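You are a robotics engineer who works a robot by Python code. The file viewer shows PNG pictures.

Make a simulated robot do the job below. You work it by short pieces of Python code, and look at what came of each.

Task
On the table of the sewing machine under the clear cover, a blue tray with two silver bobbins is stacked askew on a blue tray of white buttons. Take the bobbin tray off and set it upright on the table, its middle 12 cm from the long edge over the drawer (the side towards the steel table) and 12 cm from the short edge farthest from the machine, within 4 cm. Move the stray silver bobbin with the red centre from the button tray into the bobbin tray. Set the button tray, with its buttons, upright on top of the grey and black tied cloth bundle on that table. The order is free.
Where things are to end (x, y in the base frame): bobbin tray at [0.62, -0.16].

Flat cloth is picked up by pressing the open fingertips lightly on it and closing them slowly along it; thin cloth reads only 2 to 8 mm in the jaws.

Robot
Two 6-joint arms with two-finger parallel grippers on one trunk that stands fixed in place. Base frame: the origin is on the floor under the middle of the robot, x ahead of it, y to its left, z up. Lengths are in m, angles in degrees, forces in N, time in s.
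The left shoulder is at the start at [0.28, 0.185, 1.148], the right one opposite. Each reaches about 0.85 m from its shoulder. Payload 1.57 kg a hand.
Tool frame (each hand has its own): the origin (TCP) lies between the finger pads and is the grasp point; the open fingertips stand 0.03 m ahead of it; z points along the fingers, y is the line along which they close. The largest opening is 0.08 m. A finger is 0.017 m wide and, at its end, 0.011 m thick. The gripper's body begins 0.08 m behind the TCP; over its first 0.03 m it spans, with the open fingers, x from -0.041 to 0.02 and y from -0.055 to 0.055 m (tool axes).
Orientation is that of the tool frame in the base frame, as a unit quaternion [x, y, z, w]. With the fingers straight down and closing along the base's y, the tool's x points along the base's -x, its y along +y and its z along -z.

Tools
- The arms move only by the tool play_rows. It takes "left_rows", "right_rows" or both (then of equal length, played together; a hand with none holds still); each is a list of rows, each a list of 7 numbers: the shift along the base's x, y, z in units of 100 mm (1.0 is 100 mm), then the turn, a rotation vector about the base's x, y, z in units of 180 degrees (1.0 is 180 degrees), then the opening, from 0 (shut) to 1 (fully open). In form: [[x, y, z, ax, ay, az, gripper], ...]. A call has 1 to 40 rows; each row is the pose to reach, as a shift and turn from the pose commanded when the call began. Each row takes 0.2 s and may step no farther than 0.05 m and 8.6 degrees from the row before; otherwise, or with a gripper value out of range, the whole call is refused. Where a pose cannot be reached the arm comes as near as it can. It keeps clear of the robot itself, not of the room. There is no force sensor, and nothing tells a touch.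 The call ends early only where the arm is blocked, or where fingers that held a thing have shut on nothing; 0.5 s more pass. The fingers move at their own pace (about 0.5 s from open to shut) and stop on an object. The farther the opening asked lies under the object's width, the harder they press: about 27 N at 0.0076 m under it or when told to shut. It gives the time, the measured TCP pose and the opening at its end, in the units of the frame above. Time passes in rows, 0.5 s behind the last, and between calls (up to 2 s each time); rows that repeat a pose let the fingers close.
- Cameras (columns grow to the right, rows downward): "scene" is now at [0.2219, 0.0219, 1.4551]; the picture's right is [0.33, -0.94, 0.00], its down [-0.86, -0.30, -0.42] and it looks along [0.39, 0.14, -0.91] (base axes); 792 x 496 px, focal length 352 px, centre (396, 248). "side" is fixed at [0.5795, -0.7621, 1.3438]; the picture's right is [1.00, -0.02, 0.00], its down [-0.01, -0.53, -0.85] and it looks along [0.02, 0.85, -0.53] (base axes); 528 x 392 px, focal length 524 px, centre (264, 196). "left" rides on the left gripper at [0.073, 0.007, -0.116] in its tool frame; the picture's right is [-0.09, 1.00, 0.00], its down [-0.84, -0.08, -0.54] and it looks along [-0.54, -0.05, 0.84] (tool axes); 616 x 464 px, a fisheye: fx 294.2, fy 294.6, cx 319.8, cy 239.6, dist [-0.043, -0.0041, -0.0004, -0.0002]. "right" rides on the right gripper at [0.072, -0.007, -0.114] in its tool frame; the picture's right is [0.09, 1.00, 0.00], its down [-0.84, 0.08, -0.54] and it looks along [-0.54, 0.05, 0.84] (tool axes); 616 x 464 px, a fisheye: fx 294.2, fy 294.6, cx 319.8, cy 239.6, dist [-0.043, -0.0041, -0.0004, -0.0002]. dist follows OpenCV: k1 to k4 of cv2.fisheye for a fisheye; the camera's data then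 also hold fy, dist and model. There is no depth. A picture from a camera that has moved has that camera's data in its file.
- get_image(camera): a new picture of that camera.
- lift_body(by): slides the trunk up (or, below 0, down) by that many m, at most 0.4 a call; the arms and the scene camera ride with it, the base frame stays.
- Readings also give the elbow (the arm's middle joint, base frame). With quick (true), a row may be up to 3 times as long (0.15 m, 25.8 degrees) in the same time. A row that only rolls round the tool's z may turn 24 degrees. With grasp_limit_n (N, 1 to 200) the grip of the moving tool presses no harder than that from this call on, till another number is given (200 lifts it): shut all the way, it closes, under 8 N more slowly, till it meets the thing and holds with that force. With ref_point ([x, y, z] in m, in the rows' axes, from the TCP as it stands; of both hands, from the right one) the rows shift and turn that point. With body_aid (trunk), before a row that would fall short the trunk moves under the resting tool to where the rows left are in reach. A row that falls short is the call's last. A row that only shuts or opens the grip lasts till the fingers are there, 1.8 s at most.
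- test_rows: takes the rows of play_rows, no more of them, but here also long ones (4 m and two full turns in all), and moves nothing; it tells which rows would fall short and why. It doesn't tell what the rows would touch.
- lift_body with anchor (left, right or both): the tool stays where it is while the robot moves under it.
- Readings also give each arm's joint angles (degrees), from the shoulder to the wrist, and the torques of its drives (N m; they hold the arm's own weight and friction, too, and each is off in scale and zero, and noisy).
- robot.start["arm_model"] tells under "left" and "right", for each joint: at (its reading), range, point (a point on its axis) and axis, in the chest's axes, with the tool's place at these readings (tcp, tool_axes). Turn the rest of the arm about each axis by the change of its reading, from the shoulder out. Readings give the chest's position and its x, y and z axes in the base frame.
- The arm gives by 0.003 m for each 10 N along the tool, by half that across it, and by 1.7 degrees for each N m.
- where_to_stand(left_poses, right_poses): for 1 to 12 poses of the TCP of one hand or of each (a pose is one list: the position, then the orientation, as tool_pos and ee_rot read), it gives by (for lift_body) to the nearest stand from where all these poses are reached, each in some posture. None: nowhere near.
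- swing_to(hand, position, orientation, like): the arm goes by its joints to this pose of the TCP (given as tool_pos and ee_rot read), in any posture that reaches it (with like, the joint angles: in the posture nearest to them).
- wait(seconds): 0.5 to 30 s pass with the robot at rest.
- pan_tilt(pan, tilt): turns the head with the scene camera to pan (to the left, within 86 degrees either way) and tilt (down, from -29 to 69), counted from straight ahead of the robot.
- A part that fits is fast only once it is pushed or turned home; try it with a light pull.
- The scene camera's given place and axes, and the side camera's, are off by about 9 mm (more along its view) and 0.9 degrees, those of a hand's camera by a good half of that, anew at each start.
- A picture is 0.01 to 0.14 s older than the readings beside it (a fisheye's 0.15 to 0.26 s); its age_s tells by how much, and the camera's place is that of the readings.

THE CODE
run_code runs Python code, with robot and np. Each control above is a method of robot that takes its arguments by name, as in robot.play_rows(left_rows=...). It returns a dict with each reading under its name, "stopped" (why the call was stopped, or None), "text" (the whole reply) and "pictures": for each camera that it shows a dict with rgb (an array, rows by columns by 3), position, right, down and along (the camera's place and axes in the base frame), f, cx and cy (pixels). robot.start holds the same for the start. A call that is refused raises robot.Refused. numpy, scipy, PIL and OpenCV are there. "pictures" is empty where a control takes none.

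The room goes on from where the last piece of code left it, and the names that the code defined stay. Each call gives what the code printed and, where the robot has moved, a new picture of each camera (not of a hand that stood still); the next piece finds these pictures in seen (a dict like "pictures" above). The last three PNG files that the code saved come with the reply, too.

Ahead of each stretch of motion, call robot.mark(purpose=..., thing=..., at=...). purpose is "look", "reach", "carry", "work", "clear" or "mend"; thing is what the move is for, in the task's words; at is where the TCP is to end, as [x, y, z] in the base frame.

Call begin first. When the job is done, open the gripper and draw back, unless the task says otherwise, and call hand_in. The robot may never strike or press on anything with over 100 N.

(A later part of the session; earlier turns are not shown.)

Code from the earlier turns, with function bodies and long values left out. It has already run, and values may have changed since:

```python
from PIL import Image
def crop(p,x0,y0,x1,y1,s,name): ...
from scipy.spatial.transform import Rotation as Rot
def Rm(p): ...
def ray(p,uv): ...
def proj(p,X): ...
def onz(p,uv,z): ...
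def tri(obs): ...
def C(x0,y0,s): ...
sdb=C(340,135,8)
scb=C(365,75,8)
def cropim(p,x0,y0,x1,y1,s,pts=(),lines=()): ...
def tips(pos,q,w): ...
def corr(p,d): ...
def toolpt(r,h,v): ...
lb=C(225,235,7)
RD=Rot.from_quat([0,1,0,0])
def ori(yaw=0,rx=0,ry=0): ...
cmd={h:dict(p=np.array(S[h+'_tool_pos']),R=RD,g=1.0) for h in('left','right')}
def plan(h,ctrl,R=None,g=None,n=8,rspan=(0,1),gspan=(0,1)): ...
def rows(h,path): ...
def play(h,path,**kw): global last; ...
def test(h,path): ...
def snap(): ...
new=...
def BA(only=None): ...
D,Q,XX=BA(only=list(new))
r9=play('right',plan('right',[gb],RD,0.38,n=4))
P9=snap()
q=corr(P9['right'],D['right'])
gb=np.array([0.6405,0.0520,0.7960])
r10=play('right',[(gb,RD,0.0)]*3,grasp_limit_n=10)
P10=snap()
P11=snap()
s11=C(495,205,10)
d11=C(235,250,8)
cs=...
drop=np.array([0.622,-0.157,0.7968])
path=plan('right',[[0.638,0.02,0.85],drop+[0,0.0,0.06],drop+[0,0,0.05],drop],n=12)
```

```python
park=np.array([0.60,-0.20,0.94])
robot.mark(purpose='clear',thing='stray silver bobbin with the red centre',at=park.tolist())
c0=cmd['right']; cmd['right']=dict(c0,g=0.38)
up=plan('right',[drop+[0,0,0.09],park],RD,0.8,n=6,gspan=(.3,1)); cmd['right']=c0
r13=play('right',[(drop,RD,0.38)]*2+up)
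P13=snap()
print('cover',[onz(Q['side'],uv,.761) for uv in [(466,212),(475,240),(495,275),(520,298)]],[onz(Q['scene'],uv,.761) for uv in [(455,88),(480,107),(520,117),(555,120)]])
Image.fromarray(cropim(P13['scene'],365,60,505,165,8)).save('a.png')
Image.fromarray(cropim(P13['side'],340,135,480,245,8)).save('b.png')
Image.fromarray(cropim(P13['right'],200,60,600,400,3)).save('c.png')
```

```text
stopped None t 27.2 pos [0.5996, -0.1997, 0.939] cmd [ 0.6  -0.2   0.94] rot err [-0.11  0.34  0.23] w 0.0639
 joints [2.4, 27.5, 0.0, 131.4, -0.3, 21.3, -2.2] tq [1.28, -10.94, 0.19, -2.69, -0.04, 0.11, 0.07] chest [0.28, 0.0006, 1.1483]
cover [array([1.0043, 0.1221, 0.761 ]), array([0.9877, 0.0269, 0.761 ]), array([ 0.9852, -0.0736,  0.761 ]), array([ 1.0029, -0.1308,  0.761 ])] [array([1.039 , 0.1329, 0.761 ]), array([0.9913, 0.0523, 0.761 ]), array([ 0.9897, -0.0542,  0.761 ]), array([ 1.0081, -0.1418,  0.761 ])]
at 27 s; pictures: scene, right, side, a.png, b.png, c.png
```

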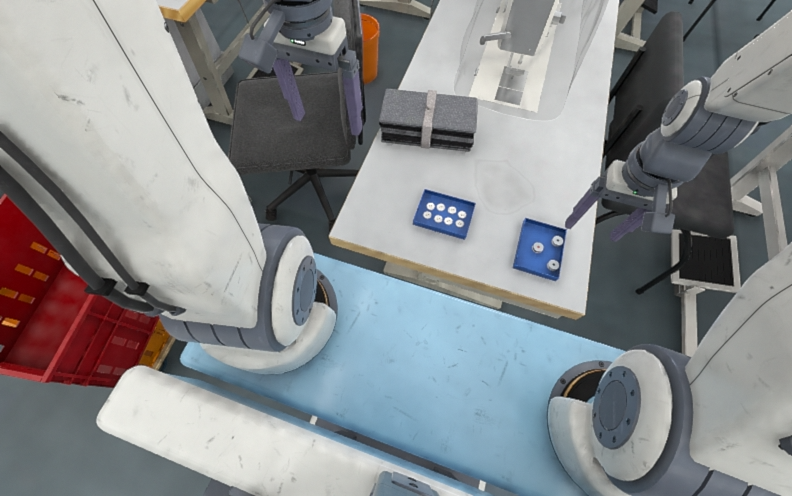

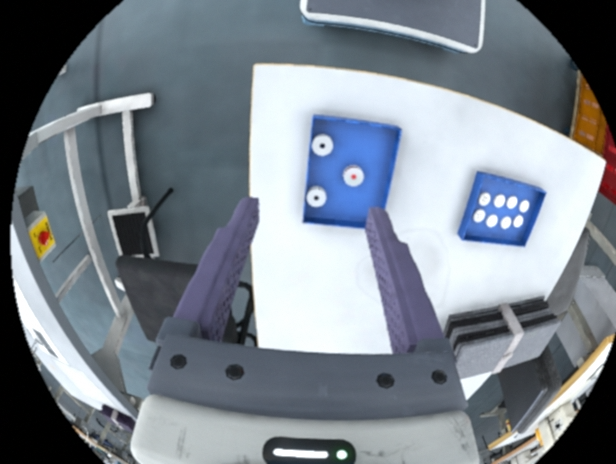

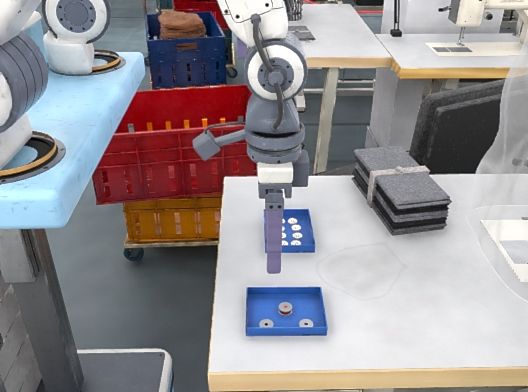

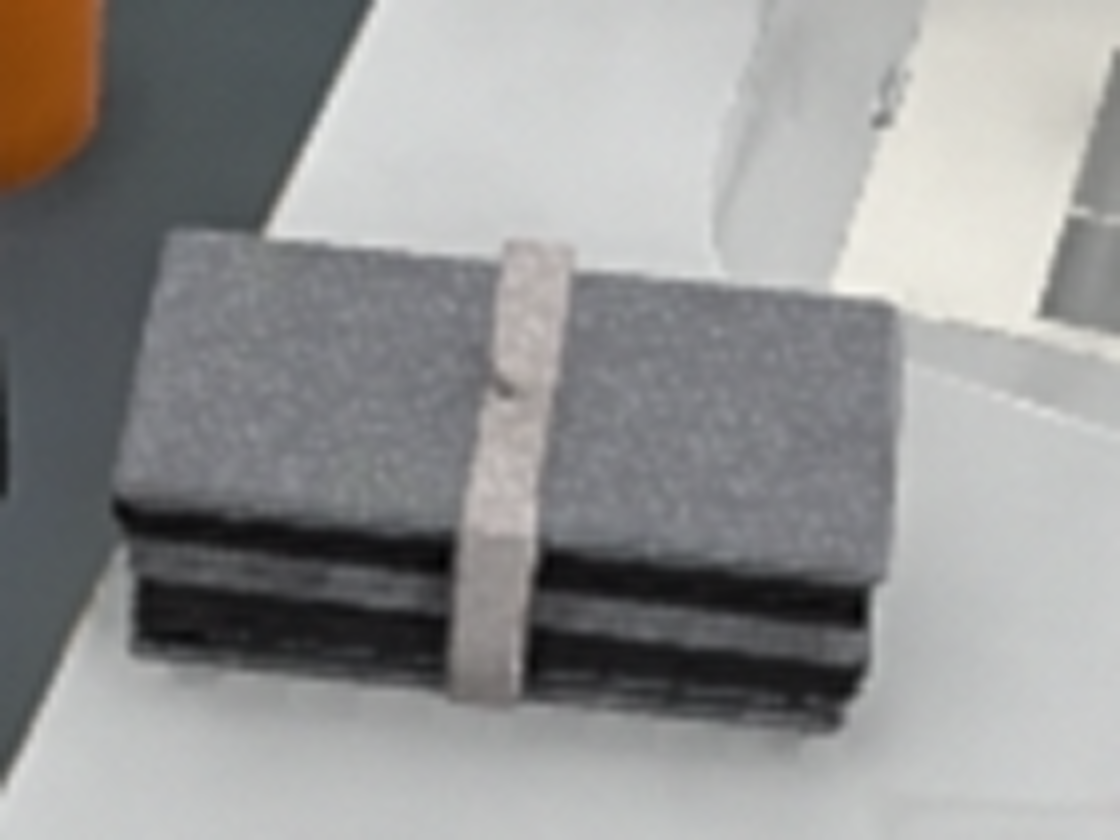

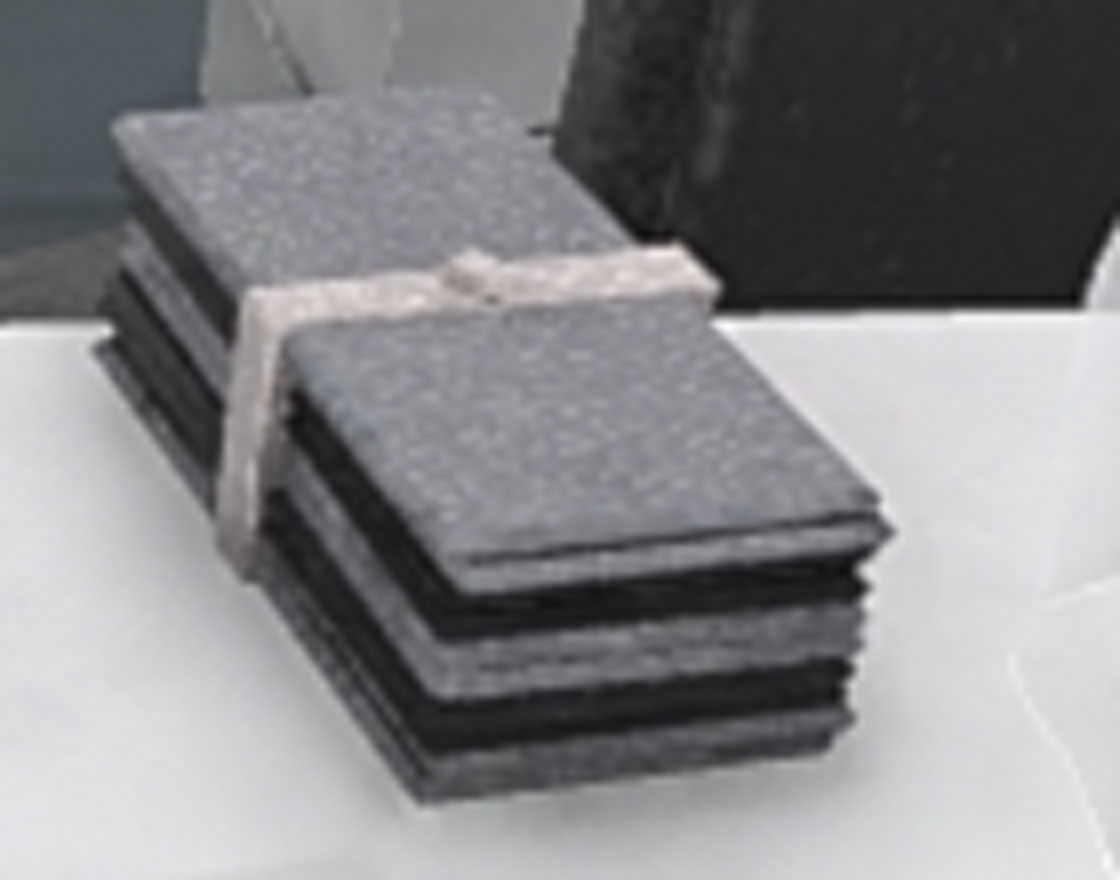

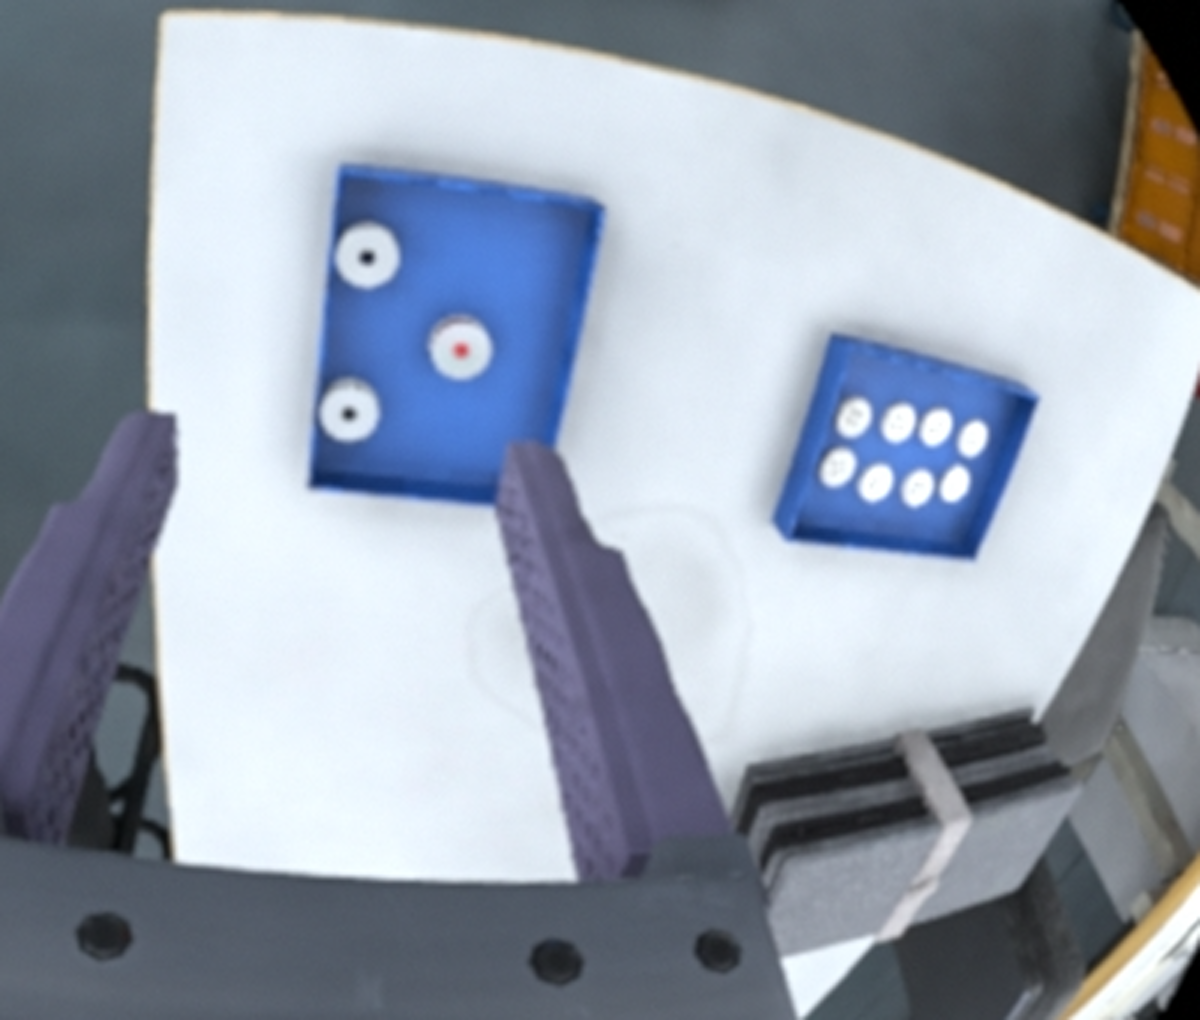

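```python
print({k:XX[k] for k in('c1','c2','c3','c4','c4b','knot')})
band=[tri([(Q['scene'],scb(*a)),(Q['side'],sdb(*b)),(Q['left'],lb(*c))]) for a,b,c in [((465,410),(245,292),(445,377)),((535,418),(275,332),(360,385)),((574,124),(722,287),(512,684)),((505,120),(680,243),(582,672))]]
print(np.array(band))
cc=np.mean([XX[k] for k in('c1','c2','c3','c4')],0)
ax=(XX['c4']-XX['c1']+XX['c3']-XX['c2']); ax[2]=0; ax/=np.linalg.norm(ax); ac=np.array([-ax[1],ax[0],0])
print(cc,ax,ac,np.degrees(np.arctan2(ac[1],ac[0])),[((b-cc)@ax,(b-cc)@ac) for b in band])
g2=np.array([0.640,0.113,0.7930])
tc=cc+ax*0.059; place2=tc-ac*0.059; place2[2]=g2[2]+0.071
print(tc,place2)
yawp=90+np.degrees(np.arctan2(ac[1],ac[0]))
t=test('left',[(g2+[0,0,.03],RD,.1),(g2,RD,.1),(g2+[0.02,0,.1],ori(20),.1),(place2+[0,0,.03],ori(yawp),.1),(place2,ori(yawp),.1),(place2+[-.04,0,.1],ori(yawp),.1)])
```

```text
{'c1': array([0.7931, 0.261 , 0.8314]), 'c2': array([0.901 , 0.2804, 0.8309]), 'c3': array([0.9383, 0.0625, 0.8329]), 'c4': array([0.8345, 0.0414, 0.8318]), 'c4b': array([0.8361, 0.0418, 0.7617]), 'knot': array([0.8665, 0.1614, 0.8413])}
[[0.8103 0.1603 0.8342]
 [0.813  0.1396 0.8342]
 [0.9298 0.1608 0.8343]
 [0.9245 0.1812 0.8355]]
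[0.8667 0.1613 0.8317] [ 0.1773 -0.9842  0.    ] [0.9842 0.1773 0.    ] 10.212033746326584 [(np.float64(-0.00902404394783461), np.float64(-0.055699381306505785)), (np.float64(0.01188253046258525), np.float64(-0.056707381187531006)), (np.float64(0.011653911288994942), np.float64(0.062056620248939036)), (np.float64(-0.009360535810658894), np.float64(0.0603672802562538))]
[0.8772 0.1032 0.8317] [0.8191 0.0928 0.864 ]
every row is in reach
at 27 s; pictures: scene, side
```

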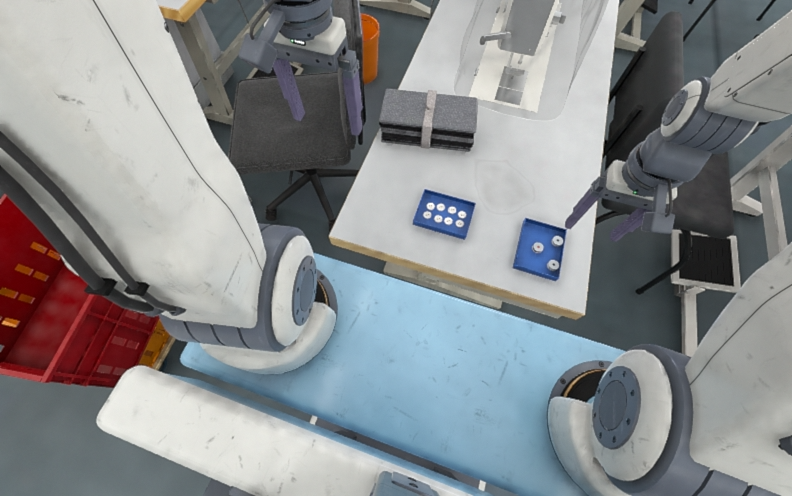

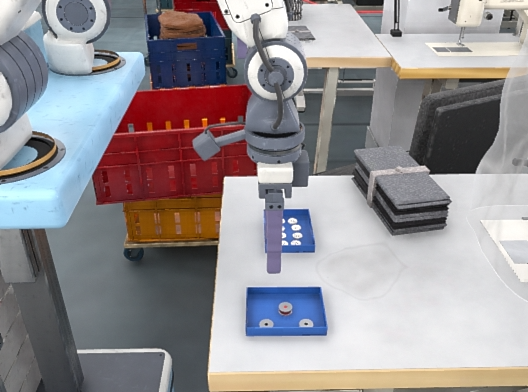

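```python
robot.mark(purpose='reach',thing='blue tray of white buttons',at=g2.tolist())
path=plan('left',[g2+[0,0,0.16],g2+[0,0,0.028]],RD,0.2,n=11)
r14=play('left',path)
P14=snap()
q=corr(P14['left'],D['left'])
Image.fromarray(cropim(q,130,120,400,300,4,[XX[k] for k in new]+[toolpt(r14,'left',[0,0,.0293]),[.6,.113,.7775],[.62,.113,.7775],[.64,.113,.7775],[.66,.113,.7775]])).save('a.png')
Image.fromarray(cropim(corr(P14['scene'],D['scene']),390,170,490,250,10,[toolpt(r14,'left',[0,0,.0293])])).save('b.png')
Image.fromarray(cropim(corr(P14['right'],D['right']),445,160,585,270,8,[XX[k] for k in new]+[toolpt(r14,'left',[0,-r14['left_width']/2-.0104,.0293])])).save('c.png')
```

```text
stopped None t 29.8 pos [0.6408, 0.1132, 0.8216] cmd [0.64  0.113 0.821] rot err [ 0.23 -0.11  0.11] w 0.0159
 joints [-11.4, 51.1, 0.0, 118.1, -1.0, 10.8, 12.4] tq [0.6, -10.9, -0.46, -2.84, 0.0, -0.03, -0.05] chest [0.28, 0.0006, 1.1483]
at 30 s; pictures: scene, left, side, a.png, b.png, c.png
```

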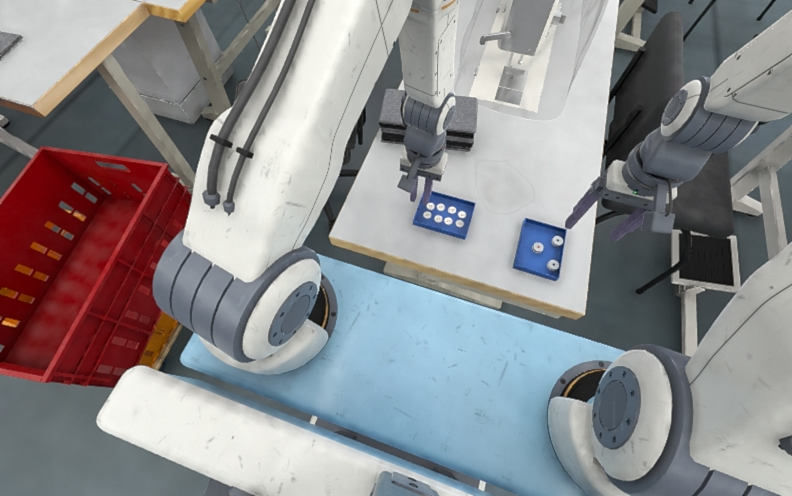

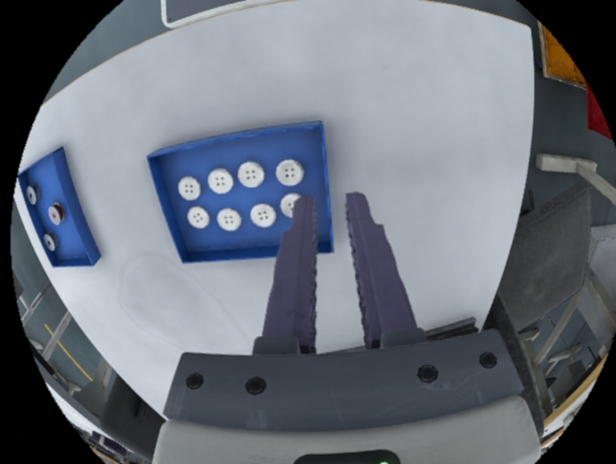

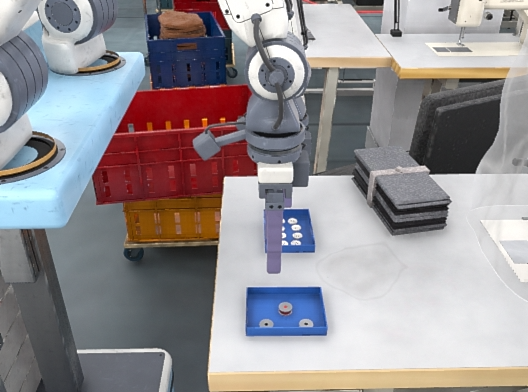

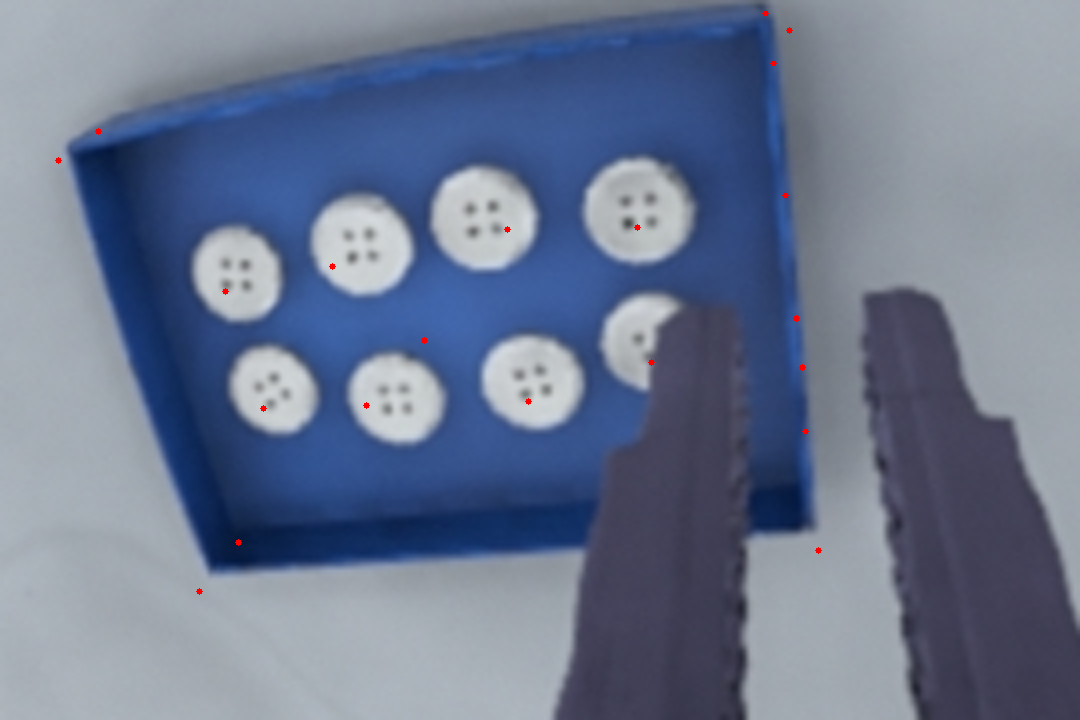

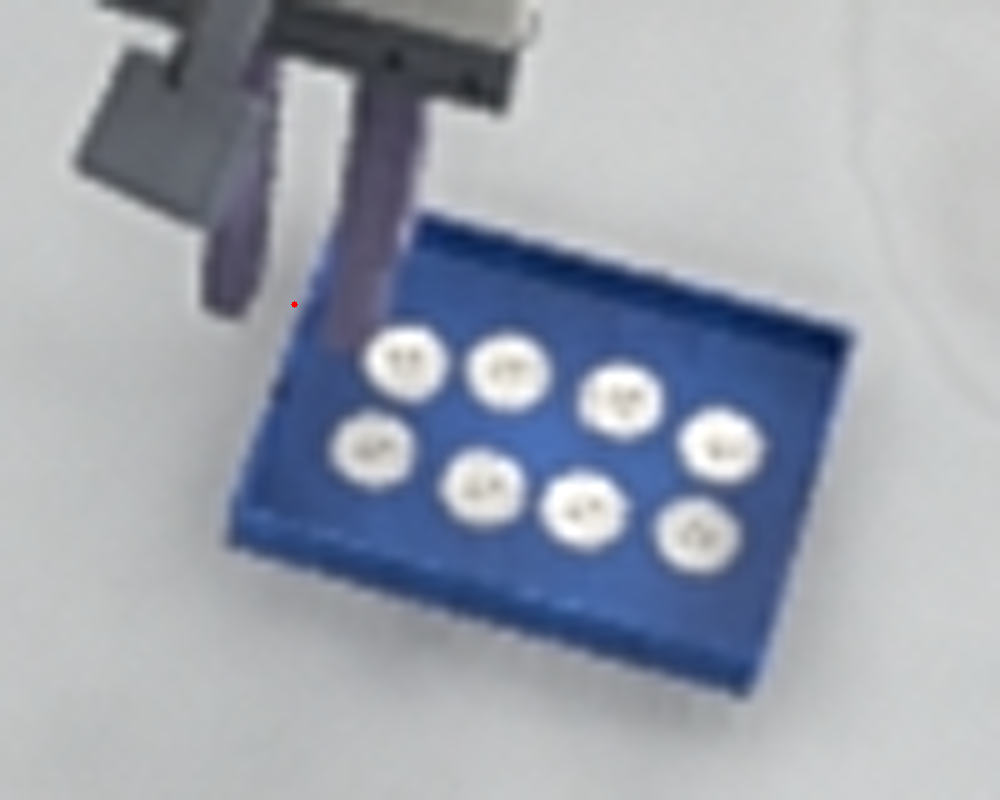

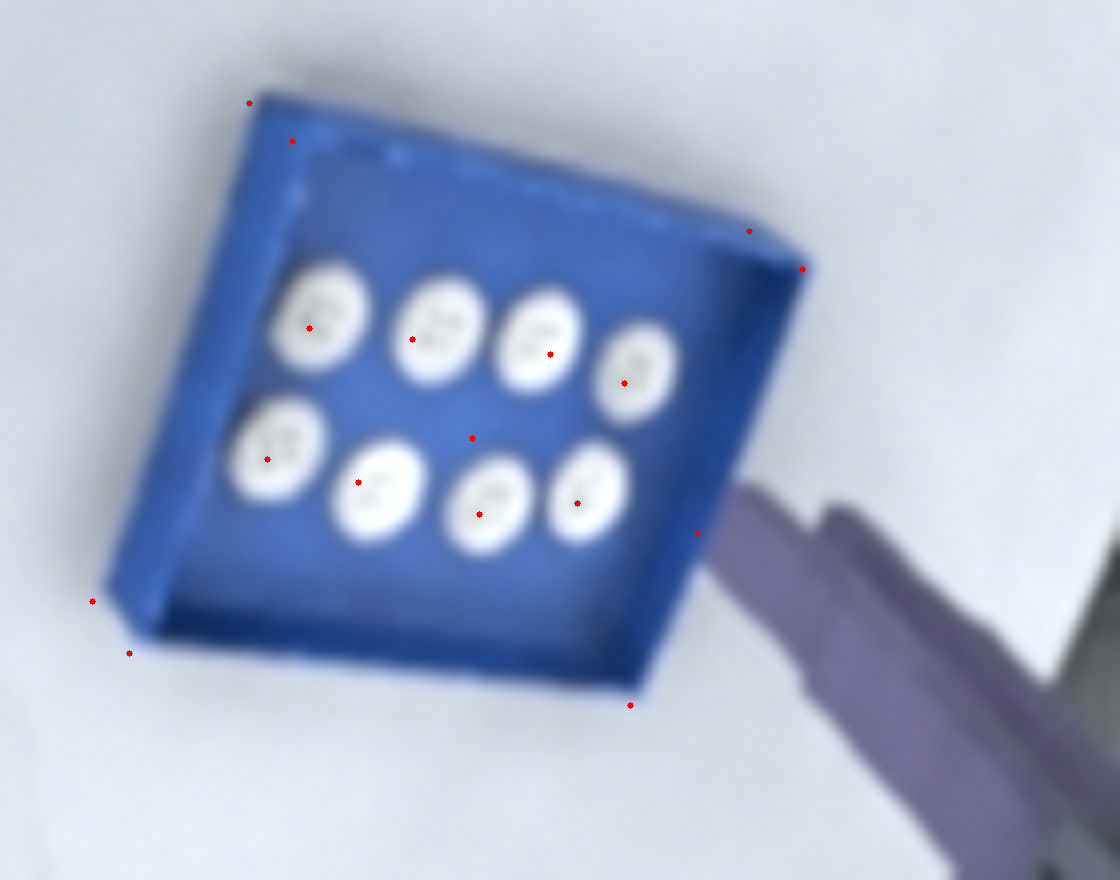

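```python
g2=np.array([0.6398,0.113,0.7926])
path=plan('left',[g2],RD,0.07,n=6,gspan=(0,.55))
r15=play('left',path)
P15=snap()
q=corr(P15['left'],D['left'])
Image.fromarray(cropim(q,110,120,380,310,4,[XX[k] for k in new]+[toolpt(r15,'left',[0,0,.0293])])).save('a.png')
Image.fromarray(cropim(corr(P15['scene'],D['scene']),390,170,490,250,10,[toolpt(r15,'left',[0,0,.0293])])).save('b.png')
Image.fromarray(cropim(P15['right'],445,160,585,270,8)).save('c.png')
```

```text
stopped None t 31.6 pos [0.6415, 0.1137, 0.792] cmd [0.6398 0.113  0.7926] rot err [ 0.23 -0.11  0.  ] w 0.0062
 joints [-11.3, 56.1, 0.0, 116.0, -1.3, 7.8, 12.6] tq [1.04, -11.28, -0.5, -2.67, -0.02, 0.05, -0.05] chest [0.28, 0.0006, 1.1483]
at 32 s; pictures: scene, left, side, a.png, b.png, c.png
```

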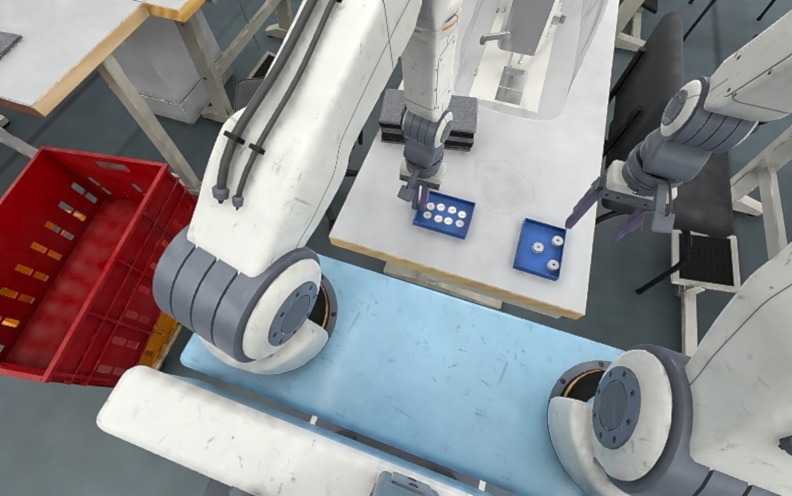

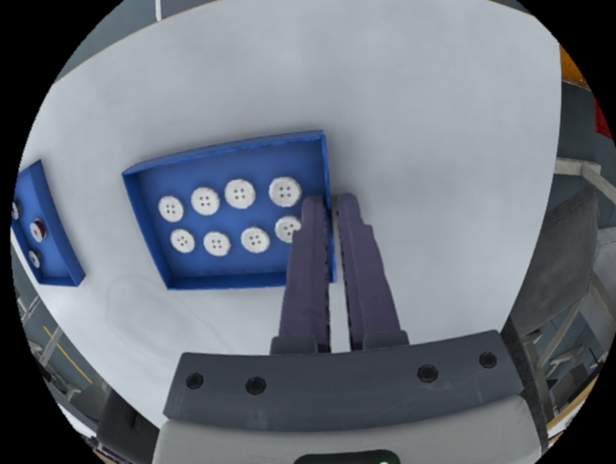

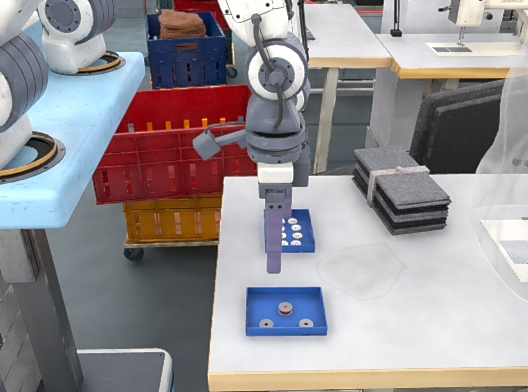

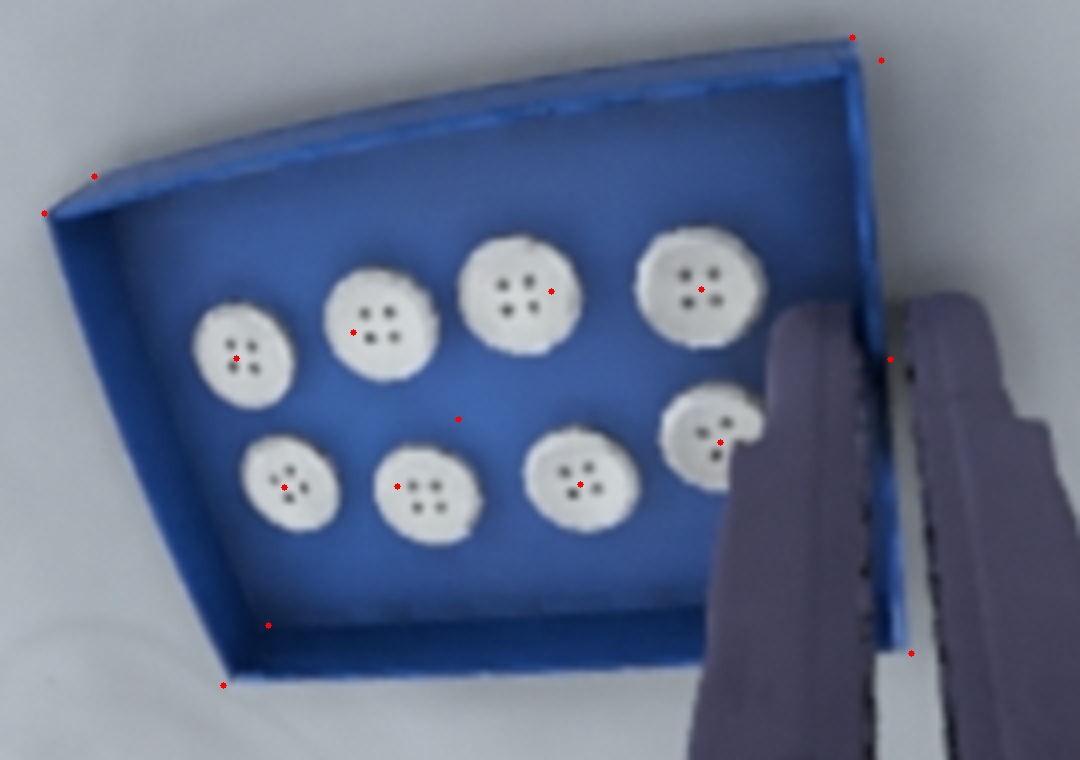

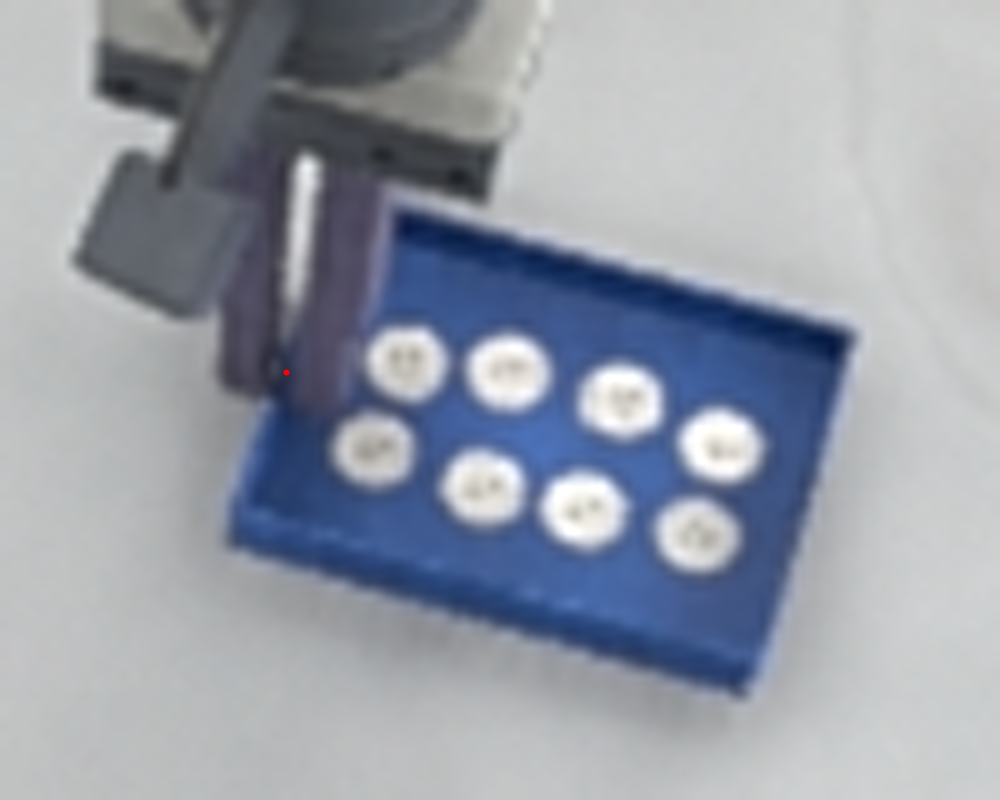

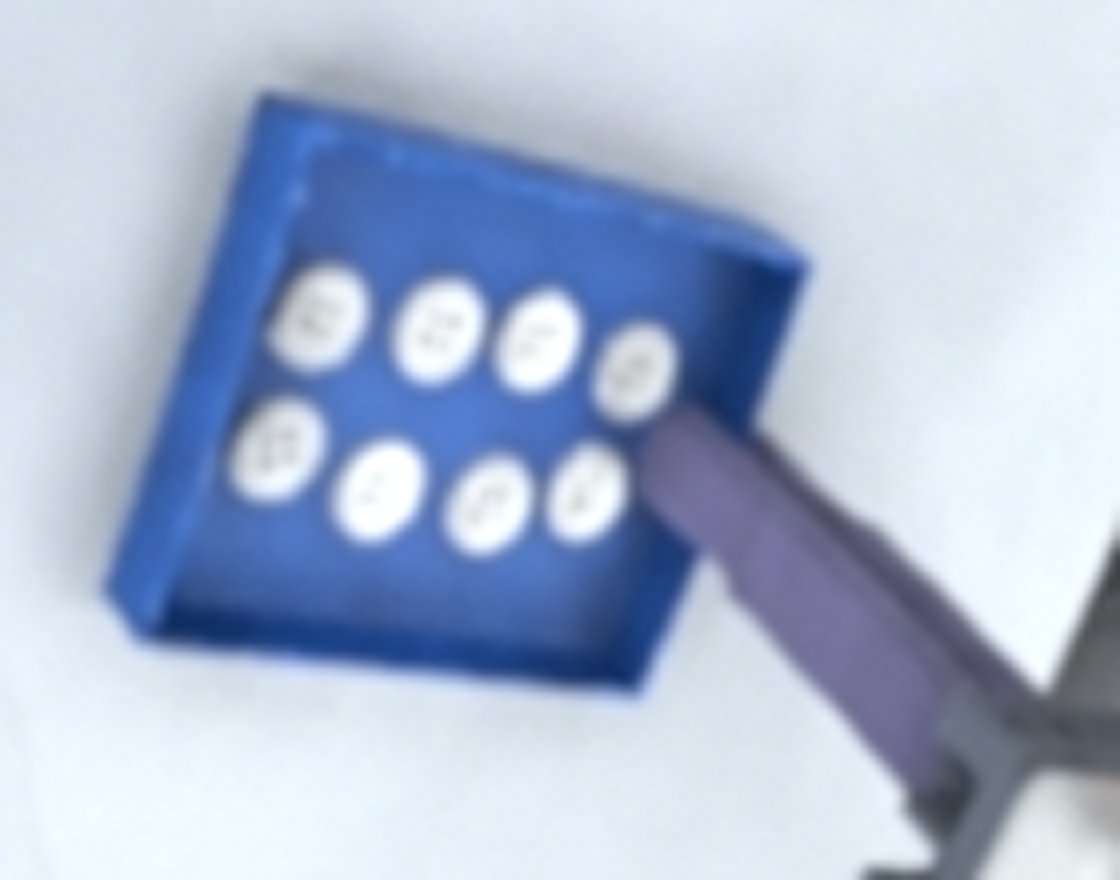

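```python
r16=play('left',[(g2,RD,0.0)]*4,grasp_limit_n=14)
P16=snap()
robot.mark(purpose='carry',thing='blue tray of white buttons',at=place2.tolist())
r17=play('left',plan('left',[g2+[0,0,0.018]],n=4))
P17=snap()
Image.fromarray(np.vstack([cropim(P['left'],110,120,380,300,3) for P in (P16,P17)])).save('a.png')
Image.fromarray(cropim(P17['right'],445,160,585,270,8)).save('c.png')
```

```text
stopped None t 32.7 pos [0.641, 0.1122, 0.7928] cmd [0.6398 0.113  0.7926] rot err [ 0.23 -0.11  0.  ] w 0.0012
 joints [-11.3, 56.0, 0.0, 116.2, -1.1, 7.7, 12.5] tq [0.65, -11.5, -0.54, -2.41, -0.09, 0.04, 0.0] chest [0.28, 0.0006, 1.1483]
stopped None t 34.0 pos [0.6406, 0.1133, 0.8117] cmd [0.6398 0.113  0.8106] rot err [ 0.23 -0.11  0.  ] w 0.0012
 joints [-11.4, 53.0, 0.0, 117.5, -1.3, 9.5, 12.7] tq [0.13, -11.94, -0.51, -2.3, -0.13, 0.04, 0.02] chest [0.28, 0.0006, 1.1483]
at 34 s; pictures: scene, left, side, a.png, c.png
```

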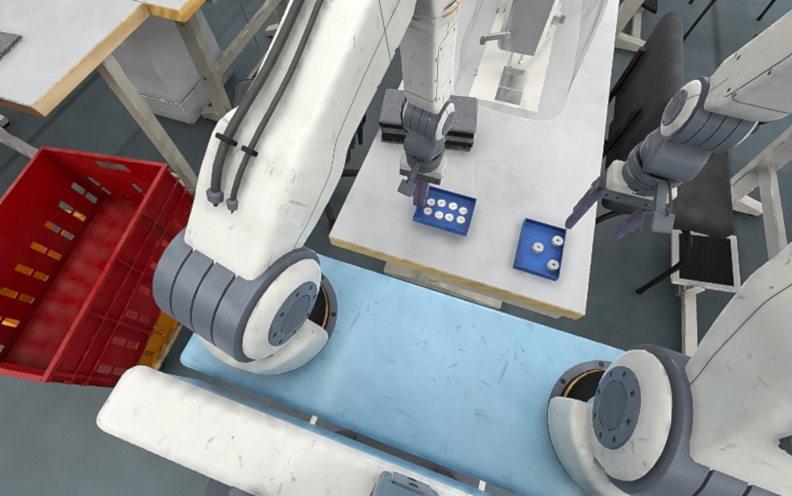

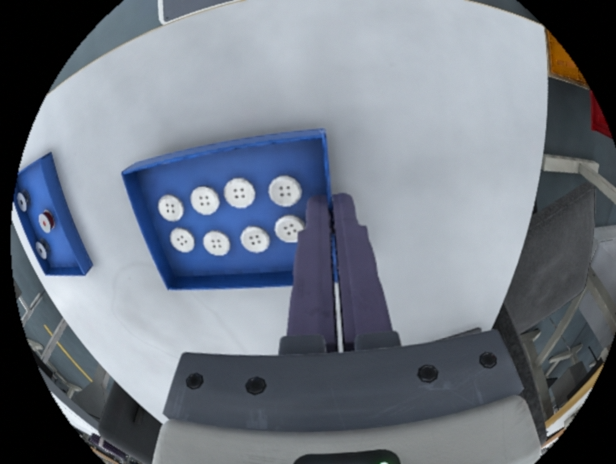

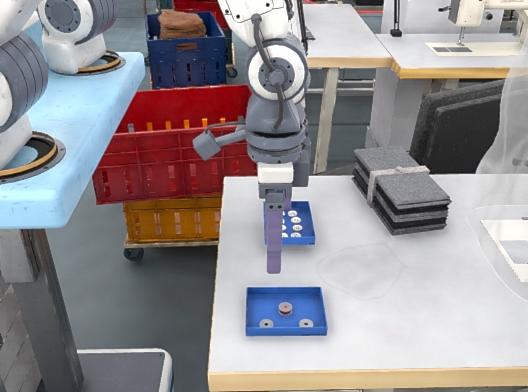

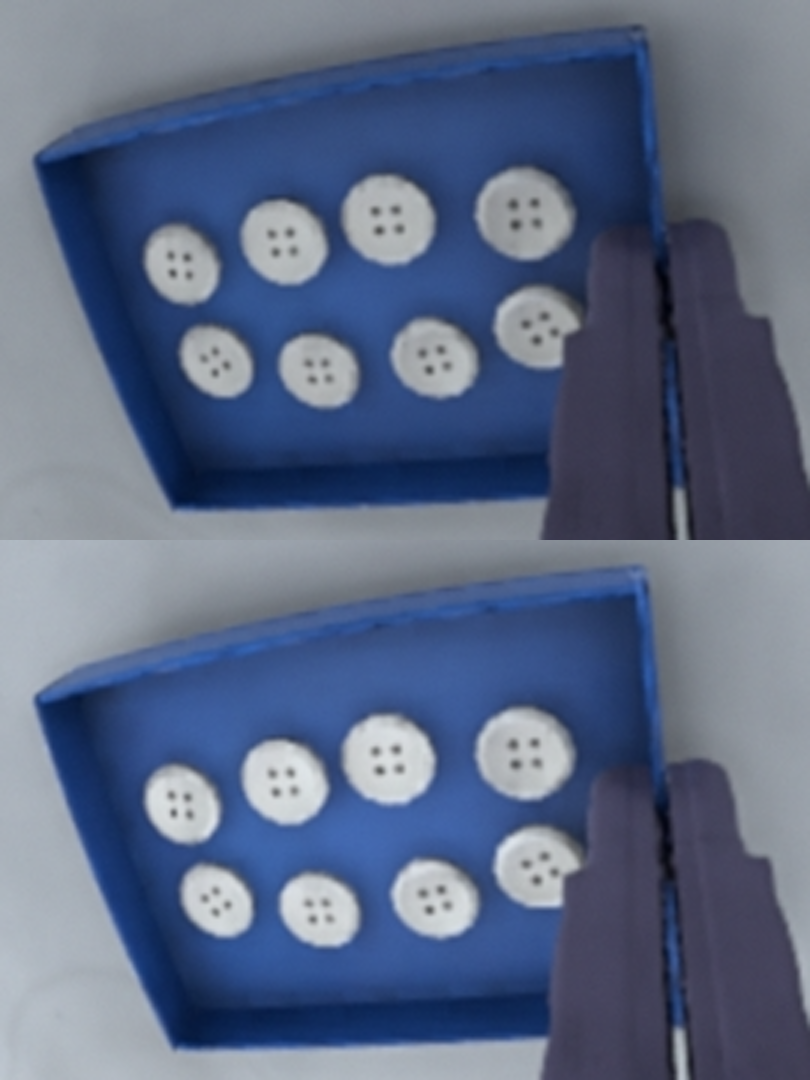

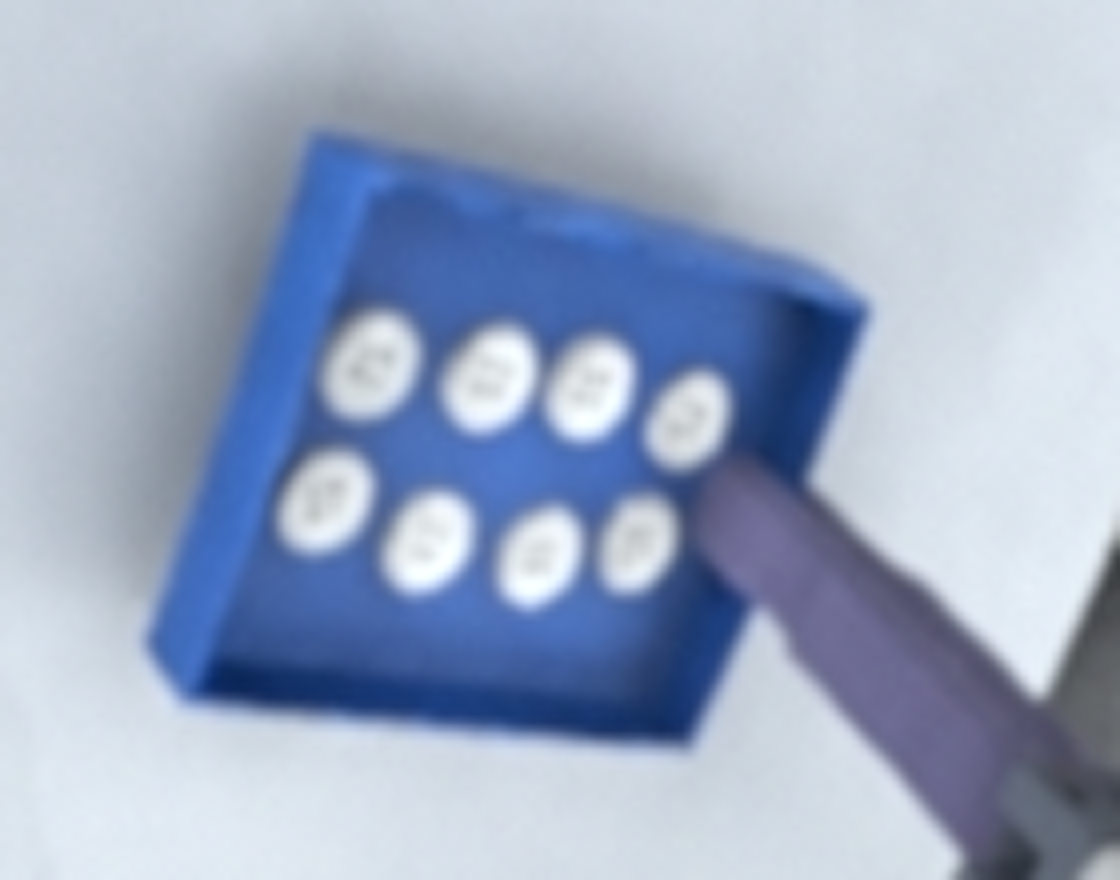

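```python
Rp=ori(yawp)
def traybox(p,R,zt=0.032): return [np.array(p)+R.apply([x,y,zt]) for x,y in[(.0455,.001),(.0455,-.119),(-.0435,-.119),(-.0435,.001),(.0455,.001)]]
path=plan('left',[[0.640,0.113,0.91],[0.70,0.105,0.915],place2+[-0.01,0,0.05],place2+[0,0,0.014]],Rp,0.0,n=20,rspan=(0.05,.92))
ok=True
for p,R,g in path:
    B=np.array(traybox(p,R)); over=((B-cc)@ac).max()+0.06
    print(p,round(over,3),round(B[:,2].min(),3))
    if over>-0.015 and B[:,2].min()<0.8455: ok=False
if ok:
    r18=play('left',path)
    P18=snap()
    tb=traybox(r18['left_tool_pos'],Rot.from_quat(r18['left_ee_rot']),.015); foot=traybox(place2,Rp)
    bun=[XX[k] for k in('c1','c2','c3','c4','c1')]
    Image.fromarray(cropim(corr(P18['left'],D['left']),90,90,420,380,3,band+[XX['knot']],[tb,bun])).save('a.png')
    Image.fromarray(cropim(corr(P18['side'],D['side']),340,135,480,245,8,band,[tb])).save('b.png')
    Image.fromarray(cropim(corr(P18['scene'],D['scene']),365,60,505,165,8,band,[tb])).save('c.png')
```

```text
[0.6399 0.113  0.8156] -0.129 0.784
[0.6402 0.1129 0.8229] -0.129 0.791
[0.6411 0.1128 0.8323] -0.127 0.8
[0.643  0.1126 0.8434] -0.125 0.811
[0.6466 0.1121 0.8557] -0.111 0.824
[0.6527 0.1114 0.8685] -0.093 0.836
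[0.662  0.1102 0.8804] -0.071 0.848
[0.6743 0.1087 0.8904] -0.047 0.858
[0.6889 0.1069 0.8978] -0.022 0.866
[0.7048 0.105  0.9026] 0.002 0.871
[0.7213 0.1031 0.9053] 0.025 0.873
[0.7376 0.1012 0.9064] 0.046 0.874
[0.7535 0.0994 0.906 ] 0.064 0.874
[0.7685 0.0977 0.9045] 0.079 0.872
[0.7823 0.0962 0.9018] 0.091 0.87
[0.7945 0.0949 0.8982] 0.1 0.866
[0.8048 0.0939 0.8936] 0.107 0.862
[0.8124 0.0932 0.8882] 0.114 0.856
[0.8171 0.0929 0.8826] 0.118 0.851
[0.8191 0.0928 0.878 ] 0.12 0.846
stopped None t 38.5 pos [0.8202, 0.0935, 0.8788] cmd [0.8191 0.0928 0.878 ] rot err [-0.23 -0.1  -0.07] w 0.0012
 joints [-9.6, 61.9, 0.0, 69.8, 0.2, 48.2, 109.6] tq [0.52, -14.53, -0.52, -6.08, -0.07, -0.08, -0.02] chest [0.28, 0.0006, 1.1483]
at 39 s; pictures: scene, left, side, a.png, b.png, c.png
```

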